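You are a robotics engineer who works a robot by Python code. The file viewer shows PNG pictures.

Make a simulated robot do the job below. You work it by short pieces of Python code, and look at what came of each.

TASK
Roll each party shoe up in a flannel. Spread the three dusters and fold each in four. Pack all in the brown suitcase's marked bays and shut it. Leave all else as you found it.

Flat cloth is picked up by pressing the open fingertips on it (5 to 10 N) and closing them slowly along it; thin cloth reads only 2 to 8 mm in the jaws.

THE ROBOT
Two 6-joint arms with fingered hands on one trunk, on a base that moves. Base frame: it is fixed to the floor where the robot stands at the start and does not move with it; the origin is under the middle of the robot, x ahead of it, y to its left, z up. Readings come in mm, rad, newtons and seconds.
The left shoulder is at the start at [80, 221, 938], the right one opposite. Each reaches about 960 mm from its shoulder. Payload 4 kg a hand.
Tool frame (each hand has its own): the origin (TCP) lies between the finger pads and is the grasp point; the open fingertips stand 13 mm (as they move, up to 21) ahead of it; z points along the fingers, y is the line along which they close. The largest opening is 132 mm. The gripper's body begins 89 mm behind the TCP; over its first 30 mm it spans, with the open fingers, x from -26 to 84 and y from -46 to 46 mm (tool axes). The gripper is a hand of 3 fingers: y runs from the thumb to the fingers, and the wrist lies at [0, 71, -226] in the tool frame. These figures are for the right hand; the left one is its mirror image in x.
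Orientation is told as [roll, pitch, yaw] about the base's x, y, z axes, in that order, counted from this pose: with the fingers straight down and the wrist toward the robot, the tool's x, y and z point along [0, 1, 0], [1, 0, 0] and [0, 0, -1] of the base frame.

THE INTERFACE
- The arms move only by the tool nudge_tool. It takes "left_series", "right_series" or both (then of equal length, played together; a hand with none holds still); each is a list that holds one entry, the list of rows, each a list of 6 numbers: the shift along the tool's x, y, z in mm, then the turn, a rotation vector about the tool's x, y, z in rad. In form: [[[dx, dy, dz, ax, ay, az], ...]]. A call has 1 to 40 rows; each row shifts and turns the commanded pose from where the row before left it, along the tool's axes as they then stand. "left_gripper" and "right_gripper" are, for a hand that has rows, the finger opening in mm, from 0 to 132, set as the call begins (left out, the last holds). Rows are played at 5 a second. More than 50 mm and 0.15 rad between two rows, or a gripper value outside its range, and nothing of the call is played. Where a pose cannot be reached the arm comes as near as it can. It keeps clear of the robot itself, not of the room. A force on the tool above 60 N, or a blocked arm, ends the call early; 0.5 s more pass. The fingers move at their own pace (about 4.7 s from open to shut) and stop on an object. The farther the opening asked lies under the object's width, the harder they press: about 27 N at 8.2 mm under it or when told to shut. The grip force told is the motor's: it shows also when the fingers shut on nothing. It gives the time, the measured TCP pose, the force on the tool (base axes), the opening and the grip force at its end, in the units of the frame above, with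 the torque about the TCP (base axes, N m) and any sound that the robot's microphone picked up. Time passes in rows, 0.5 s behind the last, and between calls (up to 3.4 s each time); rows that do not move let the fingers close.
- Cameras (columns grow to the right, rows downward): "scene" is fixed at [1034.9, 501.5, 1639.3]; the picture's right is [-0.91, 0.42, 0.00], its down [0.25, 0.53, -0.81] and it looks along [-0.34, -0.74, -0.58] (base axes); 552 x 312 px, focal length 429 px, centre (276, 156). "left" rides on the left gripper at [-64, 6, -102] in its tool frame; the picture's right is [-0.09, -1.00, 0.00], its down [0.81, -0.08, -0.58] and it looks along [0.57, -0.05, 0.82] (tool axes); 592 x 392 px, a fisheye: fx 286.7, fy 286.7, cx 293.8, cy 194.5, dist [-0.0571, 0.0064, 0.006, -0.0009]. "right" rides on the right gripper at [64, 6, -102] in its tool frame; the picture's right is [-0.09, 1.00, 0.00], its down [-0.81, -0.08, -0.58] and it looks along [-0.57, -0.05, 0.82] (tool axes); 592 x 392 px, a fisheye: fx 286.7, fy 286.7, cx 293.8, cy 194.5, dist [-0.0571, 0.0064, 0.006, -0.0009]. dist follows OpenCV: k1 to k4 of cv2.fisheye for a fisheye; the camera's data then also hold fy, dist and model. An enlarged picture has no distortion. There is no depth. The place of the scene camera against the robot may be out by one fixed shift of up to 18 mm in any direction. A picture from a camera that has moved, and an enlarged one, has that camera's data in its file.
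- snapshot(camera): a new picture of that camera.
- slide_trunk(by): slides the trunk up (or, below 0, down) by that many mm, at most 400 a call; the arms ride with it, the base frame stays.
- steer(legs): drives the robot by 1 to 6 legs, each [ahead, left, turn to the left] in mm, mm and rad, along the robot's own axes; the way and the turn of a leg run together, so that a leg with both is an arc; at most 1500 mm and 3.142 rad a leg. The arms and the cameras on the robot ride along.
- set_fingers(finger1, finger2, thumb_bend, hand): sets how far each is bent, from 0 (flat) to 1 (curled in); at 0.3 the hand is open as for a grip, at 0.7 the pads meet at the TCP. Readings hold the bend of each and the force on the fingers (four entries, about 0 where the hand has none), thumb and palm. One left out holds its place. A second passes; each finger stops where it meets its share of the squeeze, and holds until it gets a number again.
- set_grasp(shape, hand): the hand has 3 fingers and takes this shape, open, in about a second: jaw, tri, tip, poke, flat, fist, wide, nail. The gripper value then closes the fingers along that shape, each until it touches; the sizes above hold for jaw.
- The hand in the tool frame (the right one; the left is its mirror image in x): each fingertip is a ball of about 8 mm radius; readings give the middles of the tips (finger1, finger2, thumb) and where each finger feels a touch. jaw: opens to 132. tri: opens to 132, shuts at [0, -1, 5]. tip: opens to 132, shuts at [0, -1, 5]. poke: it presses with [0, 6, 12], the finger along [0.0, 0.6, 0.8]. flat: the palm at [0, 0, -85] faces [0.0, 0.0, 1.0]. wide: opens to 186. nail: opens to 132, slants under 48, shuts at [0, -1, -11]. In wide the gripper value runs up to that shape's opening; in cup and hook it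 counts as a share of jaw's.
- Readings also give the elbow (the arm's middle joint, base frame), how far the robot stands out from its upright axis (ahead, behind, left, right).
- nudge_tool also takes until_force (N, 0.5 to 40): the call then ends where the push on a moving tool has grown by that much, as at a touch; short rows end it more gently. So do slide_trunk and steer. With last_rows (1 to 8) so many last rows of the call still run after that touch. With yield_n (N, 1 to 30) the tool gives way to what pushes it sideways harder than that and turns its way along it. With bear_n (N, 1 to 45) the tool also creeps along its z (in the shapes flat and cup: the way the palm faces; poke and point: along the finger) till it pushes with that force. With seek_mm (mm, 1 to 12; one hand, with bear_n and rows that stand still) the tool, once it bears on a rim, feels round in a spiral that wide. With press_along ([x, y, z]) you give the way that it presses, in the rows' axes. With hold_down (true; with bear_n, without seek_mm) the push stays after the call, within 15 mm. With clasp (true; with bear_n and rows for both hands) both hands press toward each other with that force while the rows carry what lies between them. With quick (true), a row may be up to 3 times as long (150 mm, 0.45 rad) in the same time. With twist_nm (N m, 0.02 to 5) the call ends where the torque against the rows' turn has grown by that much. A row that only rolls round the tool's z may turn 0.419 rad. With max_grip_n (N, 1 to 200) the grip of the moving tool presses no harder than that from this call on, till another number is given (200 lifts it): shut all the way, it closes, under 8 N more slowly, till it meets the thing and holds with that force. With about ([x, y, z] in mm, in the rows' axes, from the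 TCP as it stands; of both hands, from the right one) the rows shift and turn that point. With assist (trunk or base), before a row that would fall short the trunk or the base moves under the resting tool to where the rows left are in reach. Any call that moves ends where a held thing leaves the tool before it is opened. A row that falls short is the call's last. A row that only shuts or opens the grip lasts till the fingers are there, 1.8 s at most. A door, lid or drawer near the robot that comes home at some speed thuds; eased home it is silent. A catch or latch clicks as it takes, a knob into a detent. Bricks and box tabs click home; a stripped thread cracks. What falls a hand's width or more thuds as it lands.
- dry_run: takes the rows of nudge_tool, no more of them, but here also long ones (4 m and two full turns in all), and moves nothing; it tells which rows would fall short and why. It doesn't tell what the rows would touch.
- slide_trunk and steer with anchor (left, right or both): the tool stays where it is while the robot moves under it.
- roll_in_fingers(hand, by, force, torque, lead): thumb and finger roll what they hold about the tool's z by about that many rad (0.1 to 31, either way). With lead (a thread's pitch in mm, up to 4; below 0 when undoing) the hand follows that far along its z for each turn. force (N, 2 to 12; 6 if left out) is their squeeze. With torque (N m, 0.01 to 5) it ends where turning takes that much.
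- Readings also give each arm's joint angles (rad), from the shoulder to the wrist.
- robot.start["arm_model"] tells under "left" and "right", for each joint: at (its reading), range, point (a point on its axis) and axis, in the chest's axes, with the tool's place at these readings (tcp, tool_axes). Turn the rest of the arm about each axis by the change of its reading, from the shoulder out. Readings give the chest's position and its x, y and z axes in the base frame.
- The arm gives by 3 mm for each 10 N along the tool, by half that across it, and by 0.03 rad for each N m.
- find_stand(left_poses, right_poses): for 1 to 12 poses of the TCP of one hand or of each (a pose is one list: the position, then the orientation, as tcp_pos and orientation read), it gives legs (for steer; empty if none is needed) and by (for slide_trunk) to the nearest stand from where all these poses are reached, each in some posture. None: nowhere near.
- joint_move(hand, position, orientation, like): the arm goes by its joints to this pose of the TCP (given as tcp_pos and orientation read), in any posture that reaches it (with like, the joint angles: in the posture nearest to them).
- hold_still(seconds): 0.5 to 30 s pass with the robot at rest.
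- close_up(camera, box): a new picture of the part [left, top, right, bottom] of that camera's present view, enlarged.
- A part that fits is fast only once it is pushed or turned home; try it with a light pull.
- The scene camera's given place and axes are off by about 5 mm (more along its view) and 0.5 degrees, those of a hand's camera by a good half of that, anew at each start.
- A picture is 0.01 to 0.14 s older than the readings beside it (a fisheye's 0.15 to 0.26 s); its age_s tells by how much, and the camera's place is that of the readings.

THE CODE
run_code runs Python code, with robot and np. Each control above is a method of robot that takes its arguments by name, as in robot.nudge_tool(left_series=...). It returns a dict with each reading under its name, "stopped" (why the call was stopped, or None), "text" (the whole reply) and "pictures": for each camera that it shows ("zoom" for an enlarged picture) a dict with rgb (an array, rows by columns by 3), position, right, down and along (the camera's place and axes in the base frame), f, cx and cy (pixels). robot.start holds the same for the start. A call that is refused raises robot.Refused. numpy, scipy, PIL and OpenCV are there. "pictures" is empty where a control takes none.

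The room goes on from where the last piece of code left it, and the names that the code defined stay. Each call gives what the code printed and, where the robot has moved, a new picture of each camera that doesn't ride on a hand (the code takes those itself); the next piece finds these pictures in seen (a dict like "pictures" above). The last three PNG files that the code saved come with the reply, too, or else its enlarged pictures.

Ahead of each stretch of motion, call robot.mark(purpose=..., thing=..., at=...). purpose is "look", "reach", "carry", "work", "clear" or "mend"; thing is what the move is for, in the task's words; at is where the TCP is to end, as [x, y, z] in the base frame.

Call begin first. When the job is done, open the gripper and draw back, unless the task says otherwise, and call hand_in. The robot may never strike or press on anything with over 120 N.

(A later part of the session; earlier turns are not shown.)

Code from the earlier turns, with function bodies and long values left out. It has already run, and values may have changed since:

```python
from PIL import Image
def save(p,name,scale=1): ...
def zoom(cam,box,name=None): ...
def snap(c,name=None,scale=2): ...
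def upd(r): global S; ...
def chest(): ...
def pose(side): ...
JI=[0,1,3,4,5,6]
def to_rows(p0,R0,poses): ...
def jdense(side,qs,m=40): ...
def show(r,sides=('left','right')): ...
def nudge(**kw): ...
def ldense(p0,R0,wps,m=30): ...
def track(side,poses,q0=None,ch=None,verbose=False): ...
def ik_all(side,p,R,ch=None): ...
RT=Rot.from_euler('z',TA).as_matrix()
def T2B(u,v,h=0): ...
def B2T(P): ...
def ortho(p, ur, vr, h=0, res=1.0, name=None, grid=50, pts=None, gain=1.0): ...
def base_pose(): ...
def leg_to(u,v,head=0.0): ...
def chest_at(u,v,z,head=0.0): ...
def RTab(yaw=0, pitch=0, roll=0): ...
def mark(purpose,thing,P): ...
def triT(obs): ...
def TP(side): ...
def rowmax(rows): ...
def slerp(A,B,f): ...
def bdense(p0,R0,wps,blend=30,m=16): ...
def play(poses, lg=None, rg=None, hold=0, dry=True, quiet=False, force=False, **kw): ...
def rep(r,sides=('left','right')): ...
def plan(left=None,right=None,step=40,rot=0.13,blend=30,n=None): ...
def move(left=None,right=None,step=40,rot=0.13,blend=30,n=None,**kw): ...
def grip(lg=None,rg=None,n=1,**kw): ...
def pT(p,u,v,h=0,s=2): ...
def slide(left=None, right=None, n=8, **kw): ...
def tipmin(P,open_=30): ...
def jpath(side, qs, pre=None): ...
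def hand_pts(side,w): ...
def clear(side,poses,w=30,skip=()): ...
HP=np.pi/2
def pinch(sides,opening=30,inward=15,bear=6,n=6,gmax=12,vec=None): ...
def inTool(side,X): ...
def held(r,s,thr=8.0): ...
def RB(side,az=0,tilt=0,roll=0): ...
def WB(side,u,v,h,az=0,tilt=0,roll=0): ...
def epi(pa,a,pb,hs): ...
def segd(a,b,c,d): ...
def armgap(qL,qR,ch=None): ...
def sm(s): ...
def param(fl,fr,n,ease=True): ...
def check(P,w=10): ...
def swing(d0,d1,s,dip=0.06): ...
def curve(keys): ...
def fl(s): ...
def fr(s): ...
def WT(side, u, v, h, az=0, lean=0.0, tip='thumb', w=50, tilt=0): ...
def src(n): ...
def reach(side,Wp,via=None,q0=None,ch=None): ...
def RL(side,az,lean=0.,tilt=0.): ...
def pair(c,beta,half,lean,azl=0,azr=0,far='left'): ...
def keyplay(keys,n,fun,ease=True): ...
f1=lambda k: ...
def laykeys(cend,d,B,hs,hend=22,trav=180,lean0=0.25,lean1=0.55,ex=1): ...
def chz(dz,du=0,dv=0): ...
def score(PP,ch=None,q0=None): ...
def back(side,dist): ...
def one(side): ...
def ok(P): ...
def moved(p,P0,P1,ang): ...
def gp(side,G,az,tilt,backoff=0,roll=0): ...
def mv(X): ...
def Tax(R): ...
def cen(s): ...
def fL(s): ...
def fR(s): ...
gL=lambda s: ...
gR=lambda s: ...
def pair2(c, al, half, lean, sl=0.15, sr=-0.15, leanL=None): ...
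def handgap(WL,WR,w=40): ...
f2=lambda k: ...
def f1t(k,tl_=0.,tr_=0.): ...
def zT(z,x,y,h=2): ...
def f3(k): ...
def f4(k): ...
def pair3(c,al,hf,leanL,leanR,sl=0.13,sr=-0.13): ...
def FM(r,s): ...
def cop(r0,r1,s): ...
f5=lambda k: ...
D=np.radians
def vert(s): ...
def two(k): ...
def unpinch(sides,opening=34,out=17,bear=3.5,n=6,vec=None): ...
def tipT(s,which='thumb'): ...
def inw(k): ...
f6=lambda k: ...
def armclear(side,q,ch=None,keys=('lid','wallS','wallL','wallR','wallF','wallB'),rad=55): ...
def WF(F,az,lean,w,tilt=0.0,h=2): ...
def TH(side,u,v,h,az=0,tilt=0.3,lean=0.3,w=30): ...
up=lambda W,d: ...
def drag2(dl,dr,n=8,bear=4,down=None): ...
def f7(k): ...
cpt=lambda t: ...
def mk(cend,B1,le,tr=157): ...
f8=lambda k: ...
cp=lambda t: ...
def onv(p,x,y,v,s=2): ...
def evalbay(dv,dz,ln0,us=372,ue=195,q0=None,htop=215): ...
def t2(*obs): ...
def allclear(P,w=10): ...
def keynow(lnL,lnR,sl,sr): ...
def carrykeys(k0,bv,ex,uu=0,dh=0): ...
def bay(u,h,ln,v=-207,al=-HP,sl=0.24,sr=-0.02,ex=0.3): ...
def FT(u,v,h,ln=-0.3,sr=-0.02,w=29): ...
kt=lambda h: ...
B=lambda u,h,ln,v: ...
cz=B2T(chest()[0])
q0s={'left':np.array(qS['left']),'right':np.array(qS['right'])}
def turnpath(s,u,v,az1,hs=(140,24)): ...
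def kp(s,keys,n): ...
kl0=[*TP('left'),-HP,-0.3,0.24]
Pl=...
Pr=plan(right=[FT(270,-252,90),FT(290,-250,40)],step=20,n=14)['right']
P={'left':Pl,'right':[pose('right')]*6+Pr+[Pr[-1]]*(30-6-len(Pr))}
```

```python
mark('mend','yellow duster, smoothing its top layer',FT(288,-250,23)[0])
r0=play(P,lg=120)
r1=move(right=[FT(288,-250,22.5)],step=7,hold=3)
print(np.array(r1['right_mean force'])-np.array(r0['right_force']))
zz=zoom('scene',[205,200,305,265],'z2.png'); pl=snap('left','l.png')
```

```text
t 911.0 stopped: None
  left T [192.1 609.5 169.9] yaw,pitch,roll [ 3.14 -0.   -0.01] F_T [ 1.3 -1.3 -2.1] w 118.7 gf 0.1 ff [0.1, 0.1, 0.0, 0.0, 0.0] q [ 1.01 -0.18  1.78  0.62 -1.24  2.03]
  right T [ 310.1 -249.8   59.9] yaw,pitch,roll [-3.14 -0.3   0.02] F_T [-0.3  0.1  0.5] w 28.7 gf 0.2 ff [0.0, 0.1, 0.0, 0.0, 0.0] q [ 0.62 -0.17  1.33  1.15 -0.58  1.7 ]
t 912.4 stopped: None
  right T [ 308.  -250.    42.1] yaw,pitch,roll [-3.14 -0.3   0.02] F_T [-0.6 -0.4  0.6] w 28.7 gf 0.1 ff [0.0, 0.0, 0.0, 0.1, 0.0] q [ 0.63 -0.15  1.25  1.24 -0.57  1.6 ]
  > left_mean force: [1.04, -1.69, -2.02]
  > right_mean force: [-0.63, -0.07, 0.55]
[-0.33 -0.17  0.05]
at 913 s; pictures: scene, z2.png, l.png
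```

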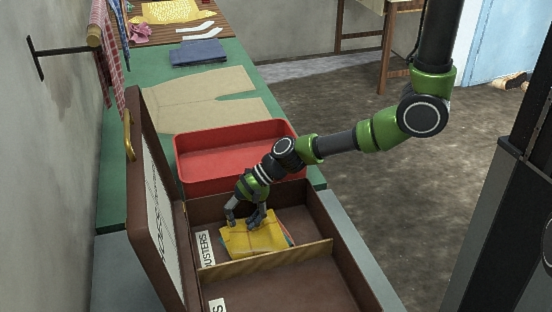

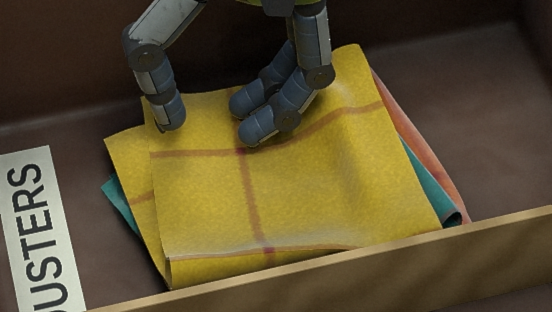

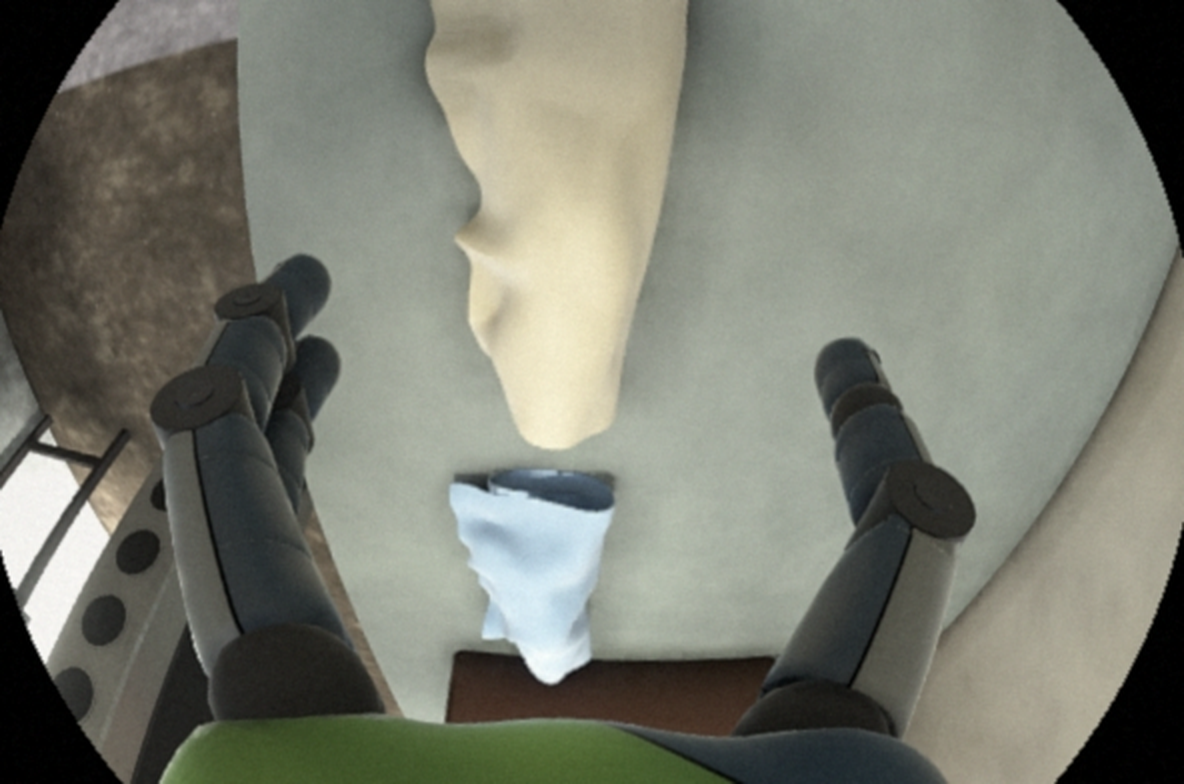

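```python
p0,R0=pose('right')
P={'right':[(p0+RT@np.array(d,float),R0) for d in ((1,0,-1.8),(4,1,-2.3),(8,2,-2.5),(12,3,-2.5),(16,4,-2.5),(20,5,-2.5))]}
r=play(P,hold=2)
zz=zoom('scene',[205,200,305,265],'z2.png'); pr=snap('right','r.png')
```

```text
t 914.4 stopped: None
  right T [ 327.2 -244.5   39.8] yaw,pitch,roll [-3.14 -0.3   0.02] F_T [-0.9 -0.4  0.5] w 28.7 gf 0.1 ff [0.1, 0.0, 0.0, 0.0, 0.1] q [ 0.57 -0.11  1.2   1.24 -0.52  1.62]
  > left_mean force: [0.99, -1.64, -2.0]
  > right_mean force: [-1.17, -0.16, 0.42]
at 915 s; pictures: scene, z2.png, r.png
```

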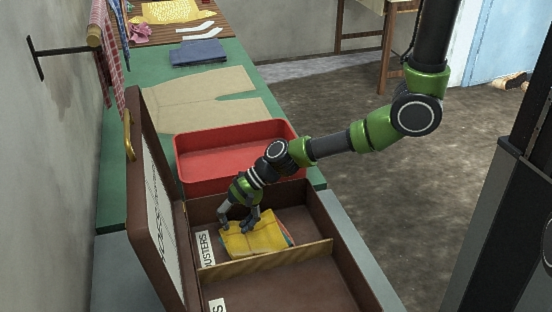

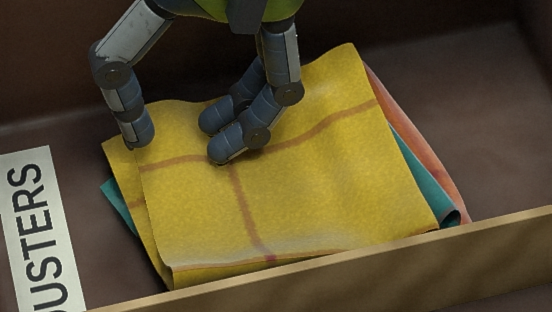

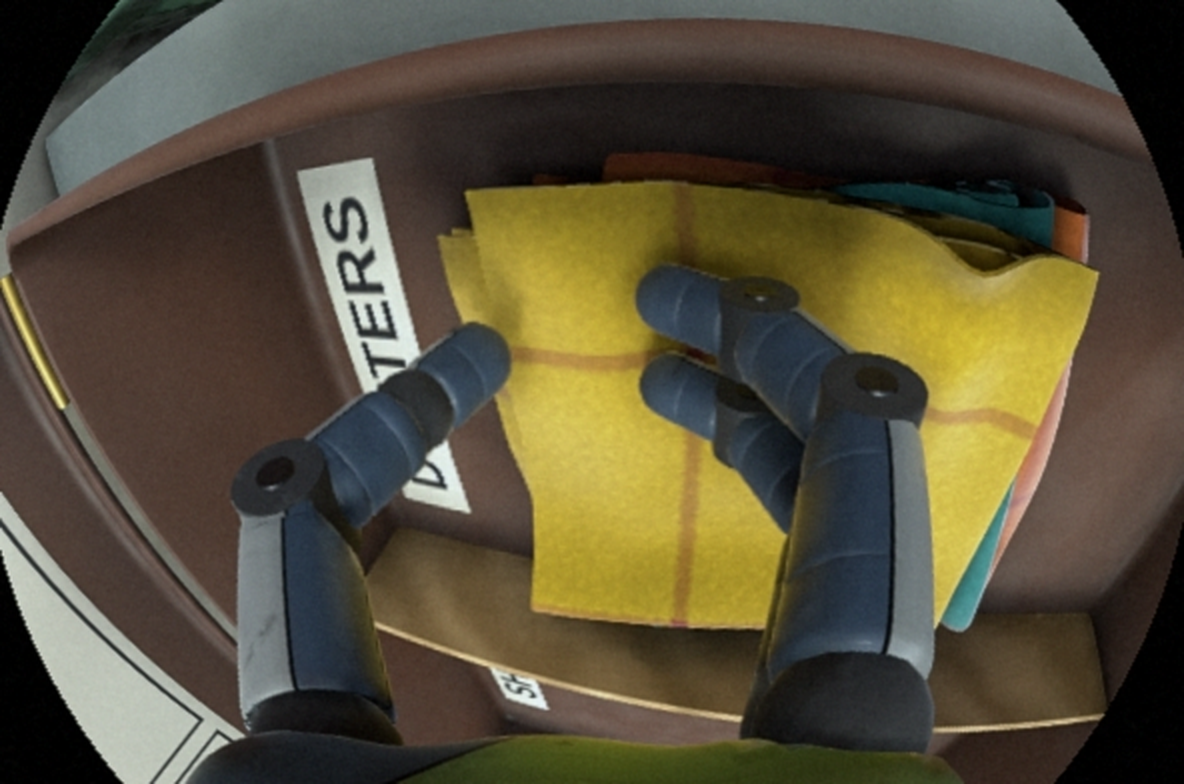

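```python
kr0=[*TP('right'),-HP,-0.3,-0.02]
Pr=kp('right',[kr0,[kr0[0]-3,kr0[1]+3,85,D(-86),-0.28,-0.02],[305,-190,150,D(-62),-0.18,-0.02],[275,-30,178,D(-15),-0.03,0],[235,150,180,D(40),0,0],[190,297,170,HP,0,0]],30)
P={'right':Pr}; print(score(P),allclear(P,60),allclear({'right':Pr[8:]},120),ok(P),rowmax(to_rows(*pose('right'),Pr)))
print([B2T(p).round().tolist() for p,R in Pr[:8]])
```

```text
{'right': (0.0, 'q5', 1.91, 'q6', 1.9, 'elb', 1.15)} {} {} (True, 'every row is in reach') (np.float64(27.67765851441219), np.float64(0.1348260015976942))
[[327.0, -244.0, 52.0], [326.0, -243.0, 66.0], [325.0, -242.0, 81.0], [323.0, -239.0, 96.0], [319.0, -230.0, 113.0], [313.0, -216.0, 131.0], [308.0, -200.0, 145.0], [303.0, -183.0, 153.0]]
at 915 s; pictures: scene
```

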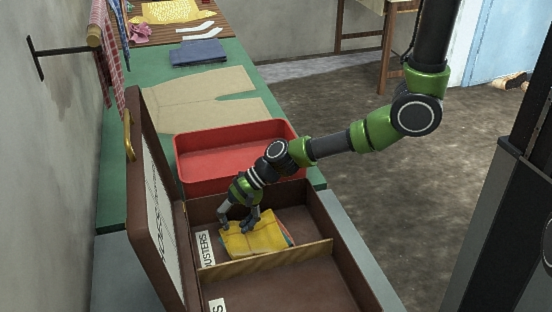

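```python
mark('reach','party shoes rolled in flannels',T2B(190,297,170))
r=play(P,rg=120)
zz=zoom('scene',[205,200,305,265],'z2.png'); pr=snap('right','r.png'); pl=snap('left')
a=ortho(pr,(80,290),(130,450),h=25,res=0.5,name='o1.png',grid=25); b_=ortho(pl,(80,290),(440,760),h=25,res=0.5,name='o2.png',grid=25)
Image.fromarray(np.vstack([np.array(Image.open('o1.png')),np.array(Image.open('o2.png'))])).save('o3.png')
import os
zz=zoom('scene',[205,200,305,265],'z2.png'); save(pr,'r.png',2); Image.open('o3.png').copy().save('o4.png')
```

```text
t 921.1 stopped: None
  right T [188.4 297.  171.5] yaw,pitch,roll [ 0.01 -0.    0.01] F_T [-0.  -0.4  0.1] w 120.0 gf 0.1 ff [0.0, 0.0, 0.0, 0.0, 0.0] q [-0.91  0.32  1.18  0.57 -1.92  0.99]
at 921 s; pictures: scene, z2.png, r.png, o4.png
```

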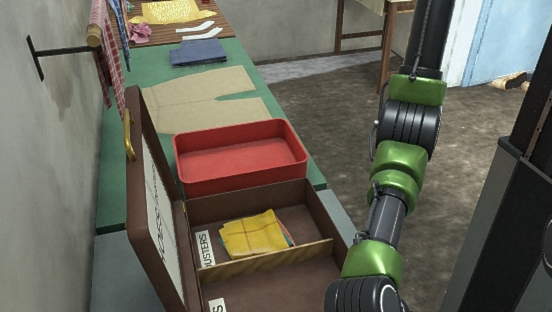

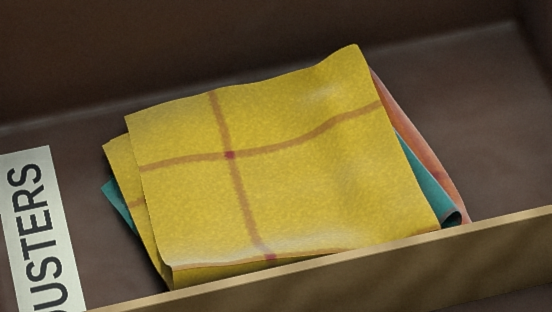

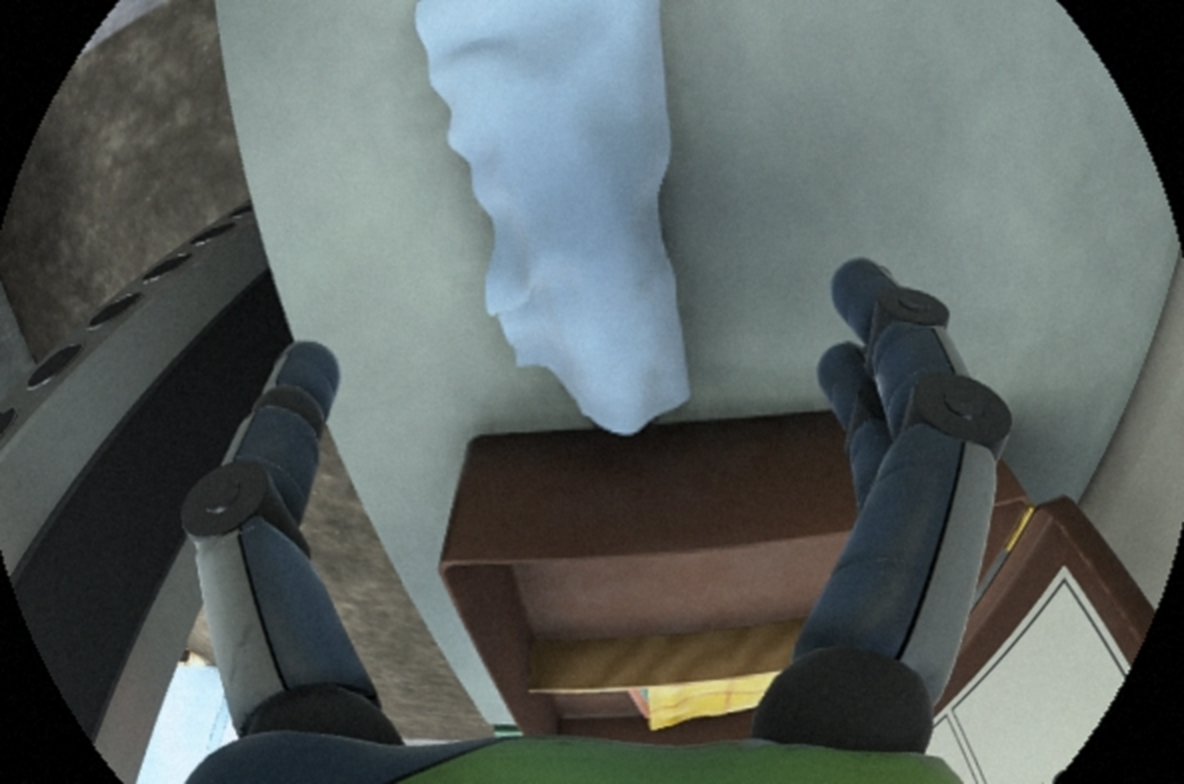

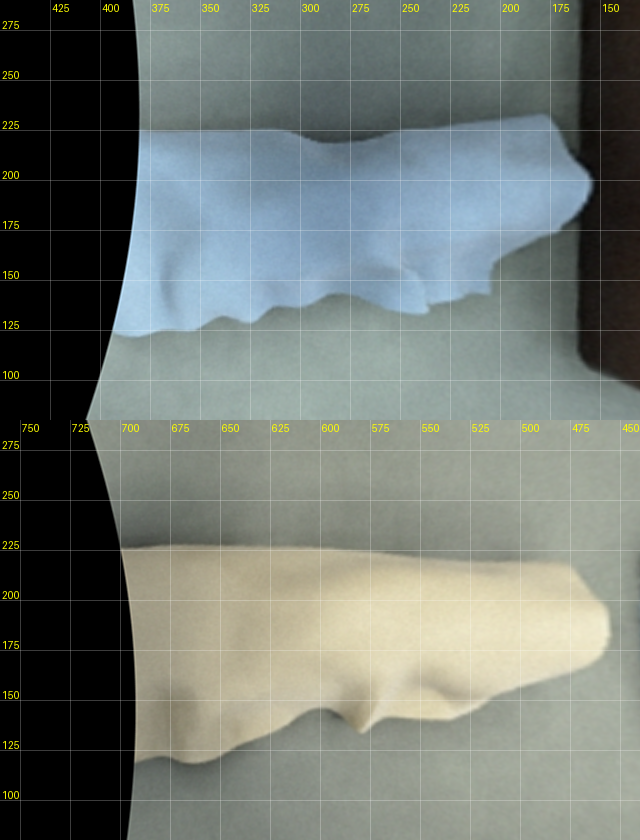

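```python
mark('reach','party shoes rolled in flannels',T2B(189,295,25))
r=upd(robot.slide_trunk(by=-64))
P=plan([(T2B(190,606,70),RL('left',HP)),(T2B(190,605,26),RL('left',HP))],[(T2B(189,296,70),RL('right',HP)),(T2B(189,295,26),RL('right',HP))],step=14)
print(score(P),ok(P))
r0=play(P,hold=2)
pr=snap('right','r.png'); pl=snap('left','l.png')
```

```text
{'left': (0.1, 'q5', 1.22, 'q6', 2.02, 'elb', 1.51), 'right': (0.0, 'q5', 1.9, 'q6', 0.97, 'elb', 0.76)} (True, 'every row is in reach')
t 924.5 stopped: None
  left T [189.5 605.7  25.6] yaw,pitch,roll [ 3.14 -0.   -0.  ] F_T [ 0.5 -1.2 -0.3] w 118.7 gf 0.1 ff [0.1, 0.1, 0.0, 0.0, 0.0] q [ 1.01 -0.16  1.52  0.68 -1.04  1.87]
  right T [188.9 295.1  25.5] yaw,pitch,roll [-0.  0. -0.] F_T [-0.3 -0.2  0.4] w 120.0 gf 0.0 ff [0.0, 0.0, 0.1, 0.1, 0.1] q [-0.91  0.42  0.77  0.54 -1.66  0.83]
  > left_mean force: [0.58, -1.21, -0.9]
  > right_mean force: [-0.19, -0.27, 0.39]
at 925 s; pictures: scene, r.png, l.png
```

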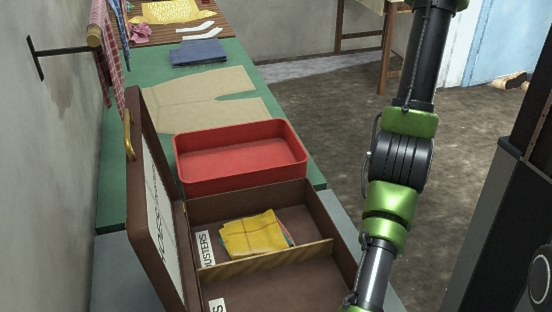

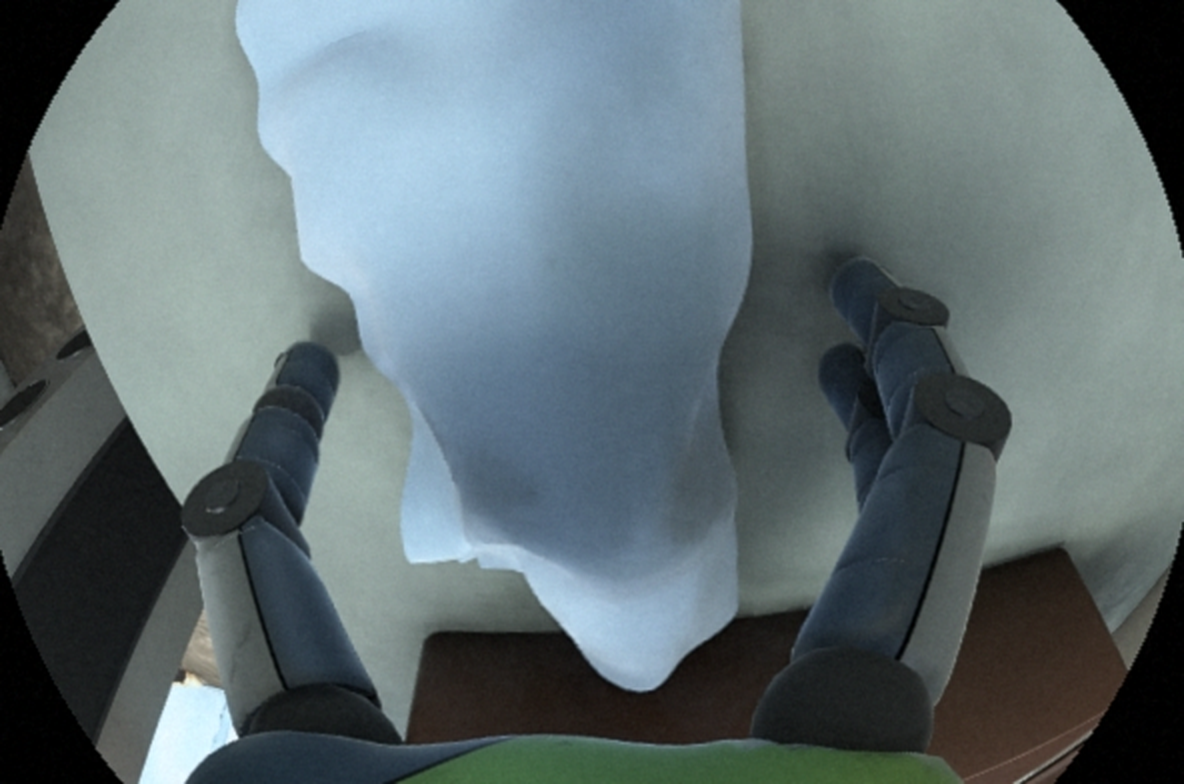

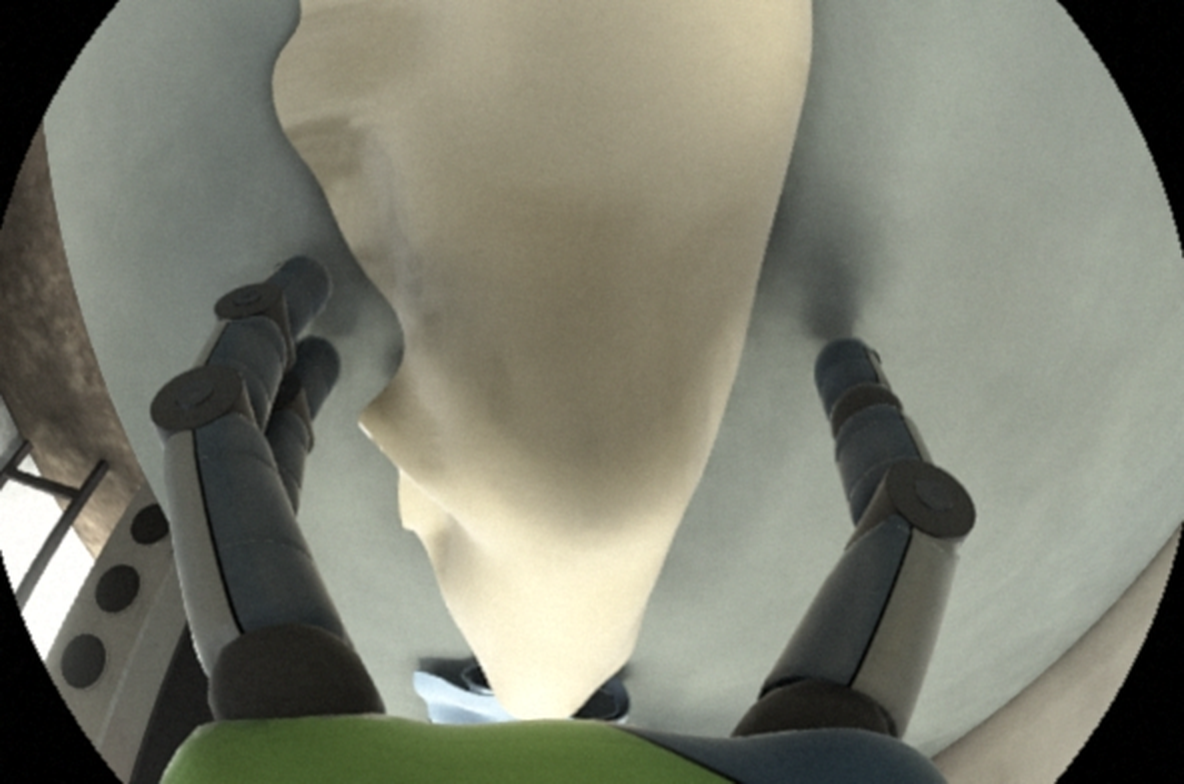

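```python
from PIL import Image
def grab(n): return np.array(Image.open(n))
zr=zoom('right',[120,90,280,300],'z1.png'); zl=zoom('left',[120,90,280,300],'z2.png')
for h in (0,10,20): print(h,[pT(pr,x,y,h)[:2].tolist() for x,y in ((303,262),(355,300),(362,345),(405,395))],[pT(pl,x,y,h)[:2].tolist() for x,y in ((350,250),(400,330),(362,422))])
```

```text
0 [[115.0, 317.5], [127.2, 304.1], [125.1, 290.4], [133.2, 272.6]] [[128.8, 617.8], [141.1, 595.1], [125.5, 562.2]]
10 [[121.2, 320.7], [132.5, 308.4], [130.5, 295.8], [138.0, 279.4]] [[133.1, 621.9], [144.5, 600.9], [130.0, 570.6]]
20 [[127.4, 324.0], [137.7, 312.7], [135.9, 301.1], [142.8, 286.2]] [[137.4, 625.9], [147.8, 606.8], [134.6, 579.1]]
at 925 s; pictures: z1.png, z2.png
```

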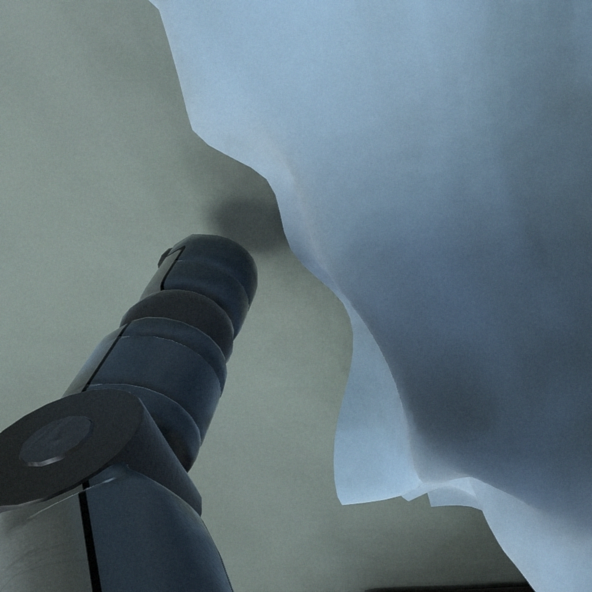

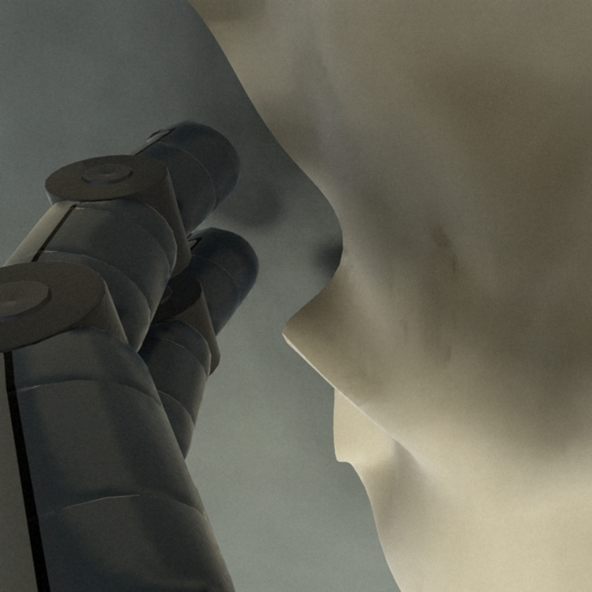

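```python
mark('work','party shoes rolled in flannels',T2B(189,295,31))
P={s:[up(pose(s),d) for d in (10,18,22,23,23,23)] for s in ('left','right')}
r=play(P,lg=90,rg=90)
pr=snap('right','r.png'); pl=snap('left','l.png'); print(r['left_fingertips'],r['right_fingertips'])
```

```text
t 925.8 stopped: None
  left T [189.6 604.9  48.4] yaw,pitch,roll [ 3.14 -0.   -0.  ] F_T [ 1.1 -0.5 -1.9] w 90.3 gf 0.0 ff [0.0, 0.0, 0.0, 0.0, 0.1] q [ 1.01 -0.18  1.6   0.66 -1.1   1.92]
  right T [189.  295.1  48.6] yaw,pitch,roll [-0.  0.  0.] F_T [-0.3 -0.5  0.1] w 89.2 gf 0.1 ff [0.1, 0.0, 0.0, 0.1, 0.0] q [-0.91  0.38  0.92  0.54 -1.74  0.88]
  > left_mean force: [0.83, -0.73, -1.73]
  > right_mean force: [-0.51, -0.44, 0.07]
[[-12.5, 53.2, 5.5], [12.7, 53.6, 6.2], [-0.2, -53.6, 3.9]] [[12.3, 53.2, 5.7], [-11.8, 53.2, 5.4], [0.5, -53.9, 3.8]]
at 926 s; pictures: scene, r.png, l.png
```

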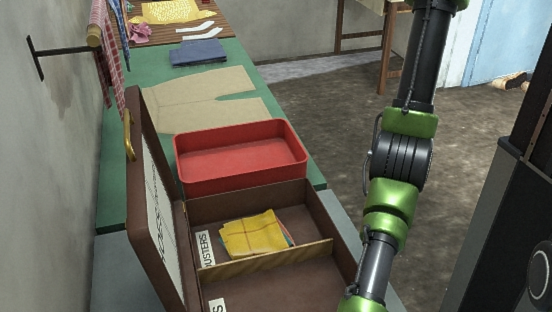

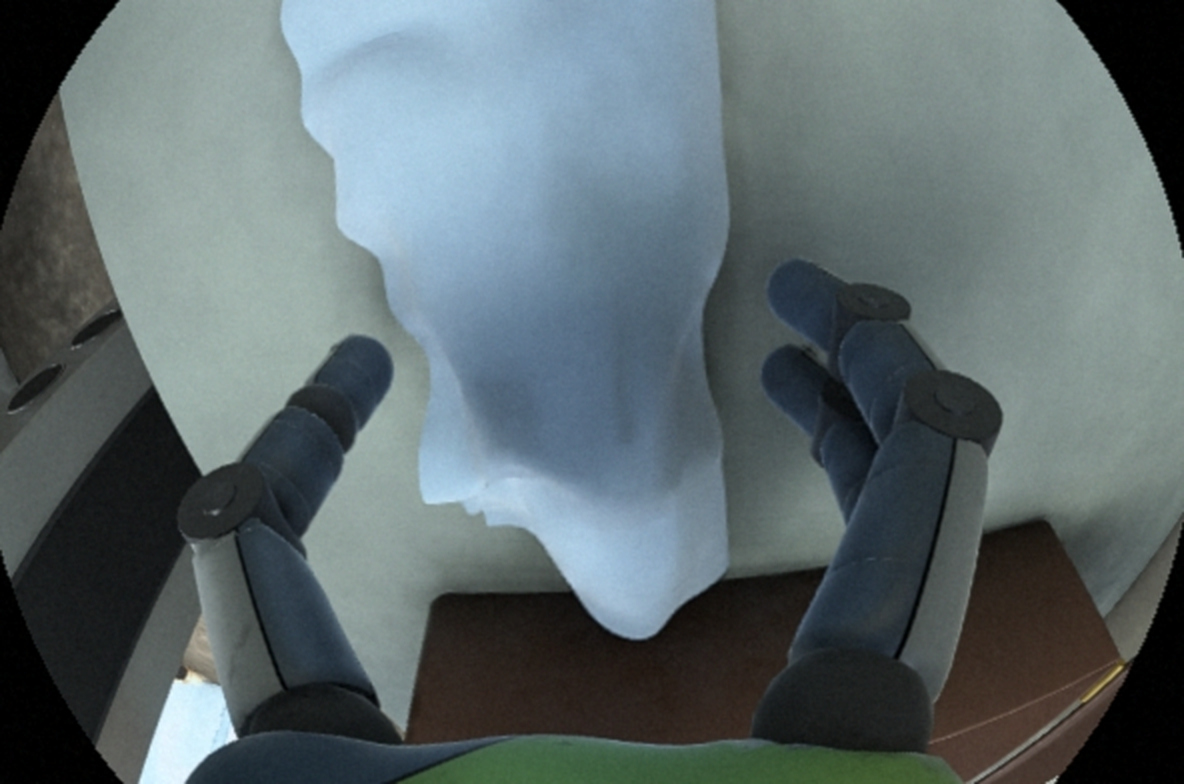

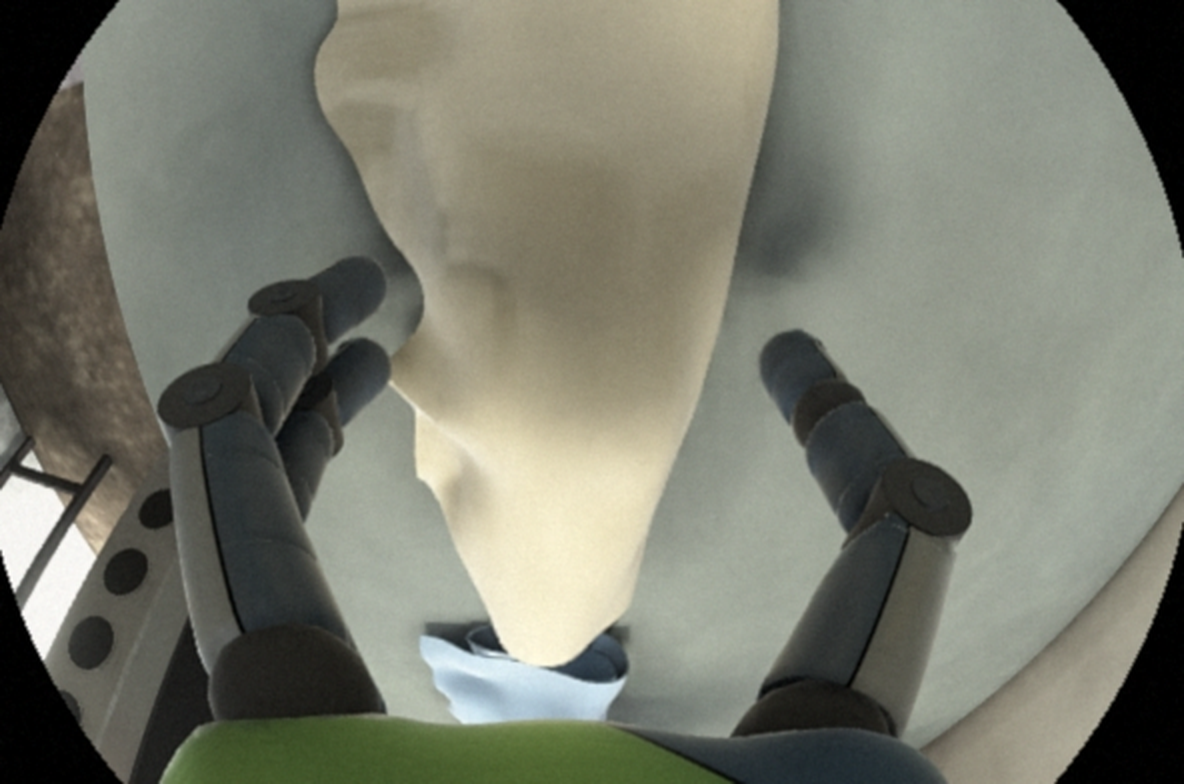

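```python
P={s:[up(pose(s),d) for d in (-3,-7,-12,-17,-21,-23)] for s in ('left','right')}
r=play(P,lg=0,rg=0,hold=6,max_grip_n=12); rG=r
pr=snap('right','r.png'); pl=snap('left','l.png'); print(r['left_fingertips'],r['right_fingertips'])
```

```text
t 928.8 stopped: None
  left T [189.4 605.9  27.1] yaw,pitch,roll [ 3.14 -0.    0.  ] F_T [ 0.  -0.7  2.7] w 60.5 gf 11.2 ff [0.0, 0.0, 0.0, 0.1, 0.0] q [ 1.01 -0.16  1.52  0.68 -1.05  1.87]
  right T [189.6 295.4  27.1] yaw,pitch,roll [-0. -0.  0.] F_T [ 0.  -0.9  5.1] w 60.2 gf 12.1 ff [0.0, 0.1, 0.0, 0.0, 0.0] q [-0.91  0.42  0.78  0.53 -1.66  0.83]
  > left_mean force: [-0.31, -0.92, 3.56]
  > right_mean force: [0.29, -0.88, 5.68]
[[-13.0, 38.5, 5.0], [12.0, 36.6, 4.9], [0.5, -38.9, 3.7]] [[11.2, 35.6, 5.4], [-11.6, 36.6, 5.0], [0.2, -40.4, 4.5]]
at 929 s; pictures: scene, r.png, l.png
```

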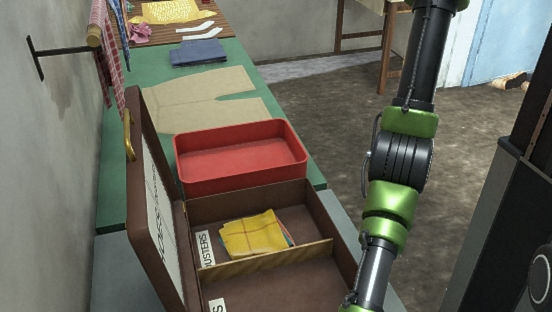

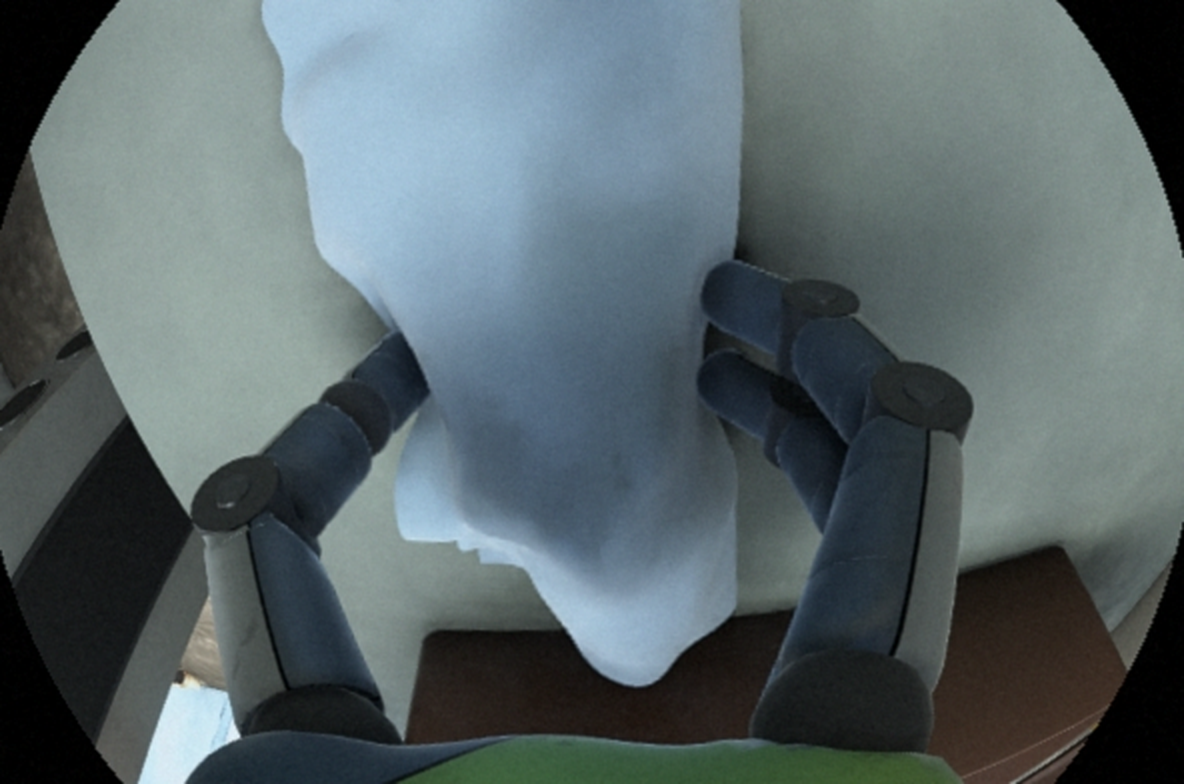

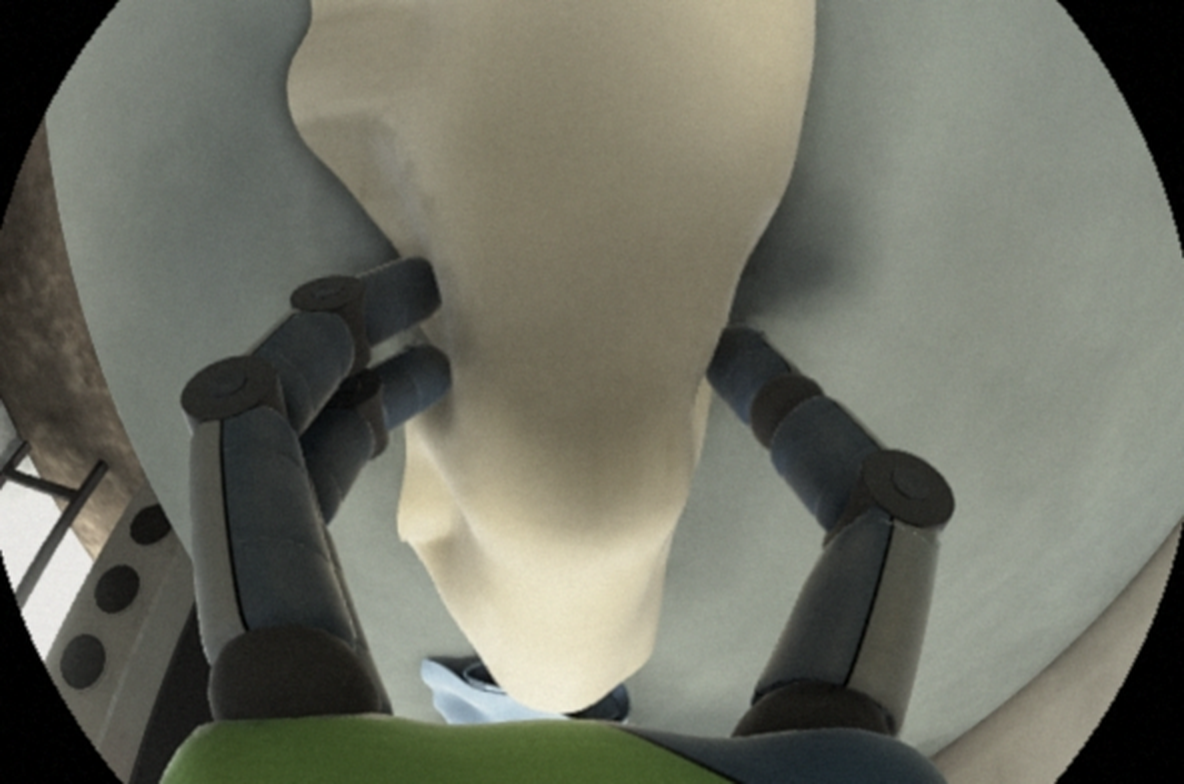

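```python
zr=zoom('right',[150,110,270,260],'z1.png')
mark('carry','party shoes rolled in flannels to the SHOES bay',T2B(278,-42,160))
P={s:[up(pose(s),d) for d in (3,8,15)] for s in ('left','right')}
r=play(P,hold=3)
print([np.array(r[s+'_mean force'])-np.array(r0[s+'_mean force']) for s in ('left','right')],r['left_fingertips'],r['right_fingertips'])
pr=snap('right','r.png'); pl=snap('left','l.png')
```

```text
t 931.1 stopped: None
  left T [189.2 604.9  40. ] yaw,pitch,roll [-3.14  0.01  0.  ] F_T [ 1.1 -0.2 -2.6] w 58.5 gf 11.8 ff [0.0, 0.0, 0.1, 0.0, 0.1] q [ 1.   -0.17  1.57  0.66 -1.08  1.91]
  right T [188.8 294.2  40.3] yaw,pitch,roll [-0.  0.  0.] F_T [ 0.3 -0.2 -1.3] w 58.1 gf 11.8 ff [0.0, 0.0, 0.1, 0.1, 0.0] q [-0.91  0.39  0.87  0.54 -1.72  0.86]
  > left_mean force: [0.97, -0.43, -2.57]
  > right_mean force: [-0.1, -0.49, -1.34]
[array([ 0.39,  0.78, -1.67]), array([ 0.09, -0.22, -1.73])] [[-13.0, 38.5, 5.0], [12.1, 35.8, 5.4], [-0.2, -38.3, 3.7]] [[12.0, 34.8, 6.0], [-11.8, 34.7, 4.8], [-0.4, -40.2, 4.1]]
at 931 s; pictures: scene, z1.png, r.png, l.png
```

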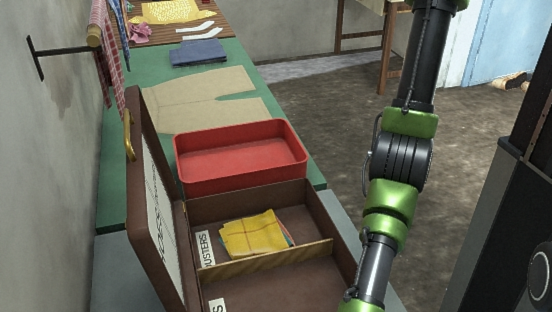

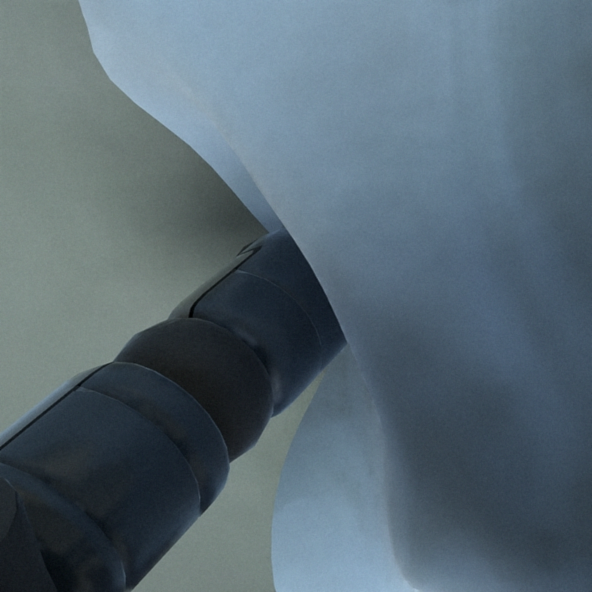

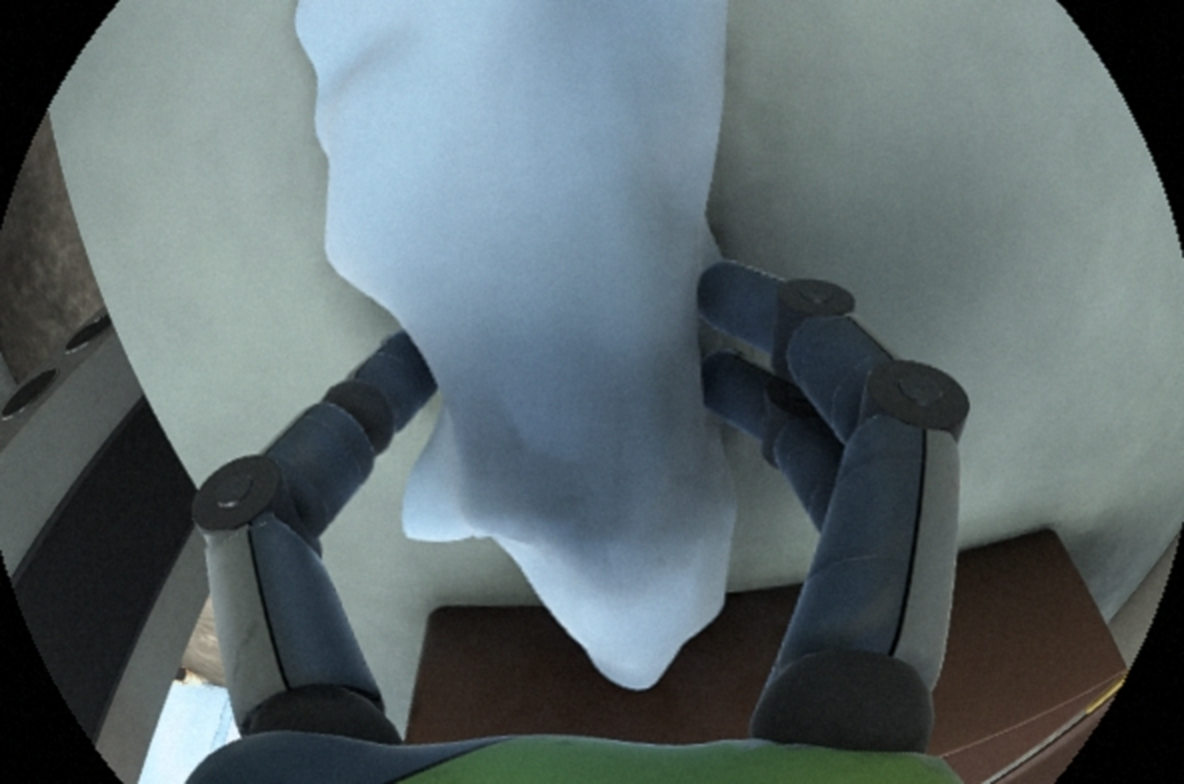

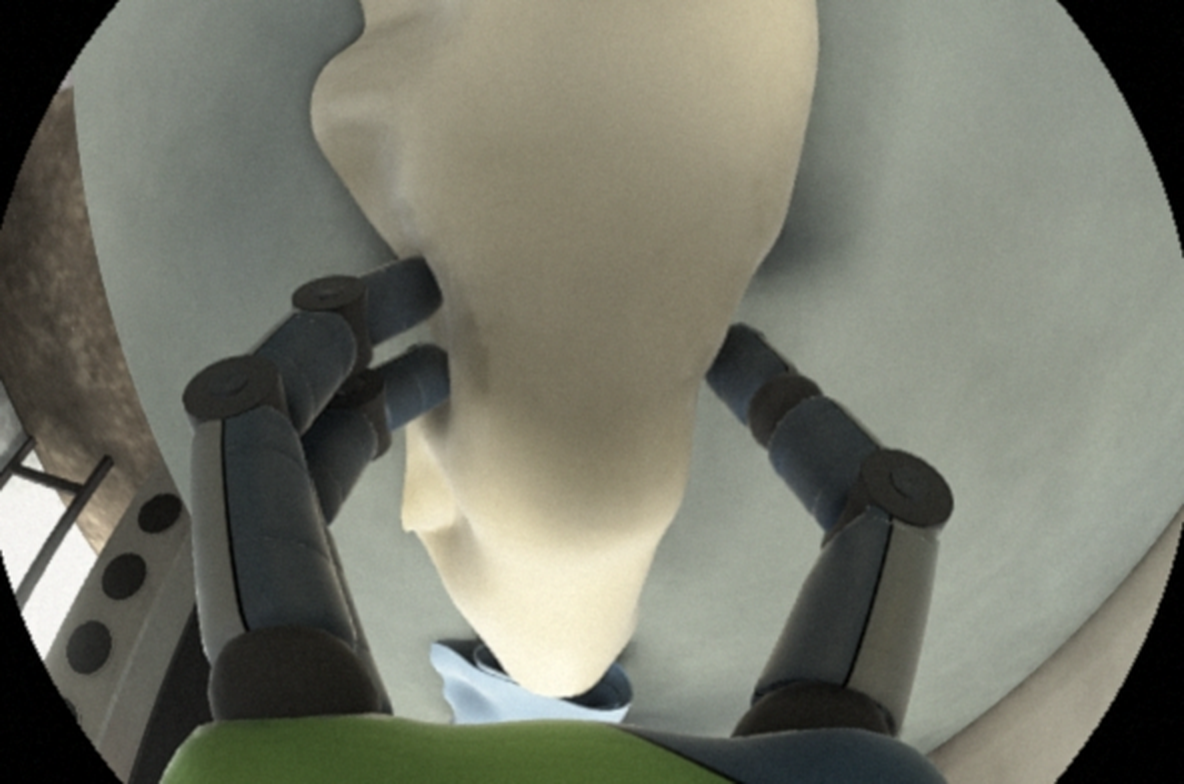

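```python
cz=B2T(chest()[0]); dz=float(int(803-cz[2])); ch=chz(dz)
pL=TP('left')+[0,0,dz]; pR=TP('right')+[0,0,dz]
P={'right':kp('right',[[*pR,HP],[205,286,130,D(60)],[240,240,162,D(22)],[270,120,168,0],[278,-30,160,0]],22),
   'left':kp('left',[[*pL,HP],[212,590,124,D(62)],[245,535,148,D(25)],[270,440,163,D(3)],[278,360,168,0]],22)}
print(score(P,ch),allclear(P,60),[rowmax(to_rows(*up(pose(s),dz),P[s])) for s in P])
r=upd(robot.slide_trunk(by=dz)); print(r['left_width'],r['right_width'],r['stopped'])
if r['left_width']>54 and r['right_width']>54:
    r=play(P,max_grip_n=14)
pr=snap('right','r.png'); pl=snap('left','l.png'); ps=snap('scene')
```

```text
{'right': (0.0, 'q5', 1.68, 'q6', 1.96, 'elb', 0.96), 'left': (0.1, 'q5', 1.85, 'q6', 1.83, 'elb', 1.55)} {} [(np.float64(22.08633324668092), np.float64(0.19882975552252044)), (np.float64(16.271529197214274), np.float64(0.14484747141070978))]
58.5 58.1 None
Traceback (most recent call last):
  File "code357", line 8, in <module>
    r=play(P,max_grip_n=14)
  File "code23", line 34, in play
    r=nudge(**args,**kw)
  File "code8", line 3, in nudge
    r=upd(robot.nudge_tool(**kw)); return r
          ~~~~~~~~~~~~~~~~^^^^^^
Refused: row 1 steps farther than a row can; nothing moved
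at 933 s; pictures: scene
```

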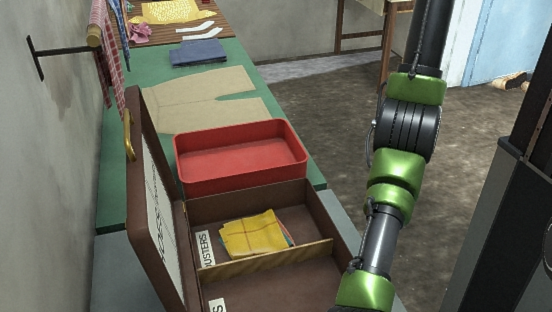

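```python
pL=TP('left'); pR=TP('right')
P={'right':kp('right',[[*pR,HP],[207,284,134,D(64)],[242,236,163,D(26)],[270,120,168,0],[278,-30,160,0]],28),
   'left':kp('left',[[*pL,HP],[212,590,124,D(62)],[245,535,148,D(25)],[270,440,163,D(3)],[278,360,168,0]],28)}
rm=[rowmax(to_rows(*pose(s),P[s])) for s in P]; print(score(P),allclear(P,60),rm)
if max(x[1] for x in rm)<0.148:
    r=play(P,max_grip_n=14)
pr=snap('right','r.png'); pl=snap('left','l.png'); ps=snap('scene')
```

```text
{'right': (0.1, 'q5', 1.7, 'q6', 1.94, 'elb', 0.92), 'left': (0.1, 'q5', 1.85, 'q6', 1.85, 'elb', 1.56)} {} [(np.float64(17.2719561239412), np.float64(0.14882208358162685)), (np.float64(12.801021618255687), np.float64(0.11456744338324498))]
at 933 s; pictures: r.png, l.png
```

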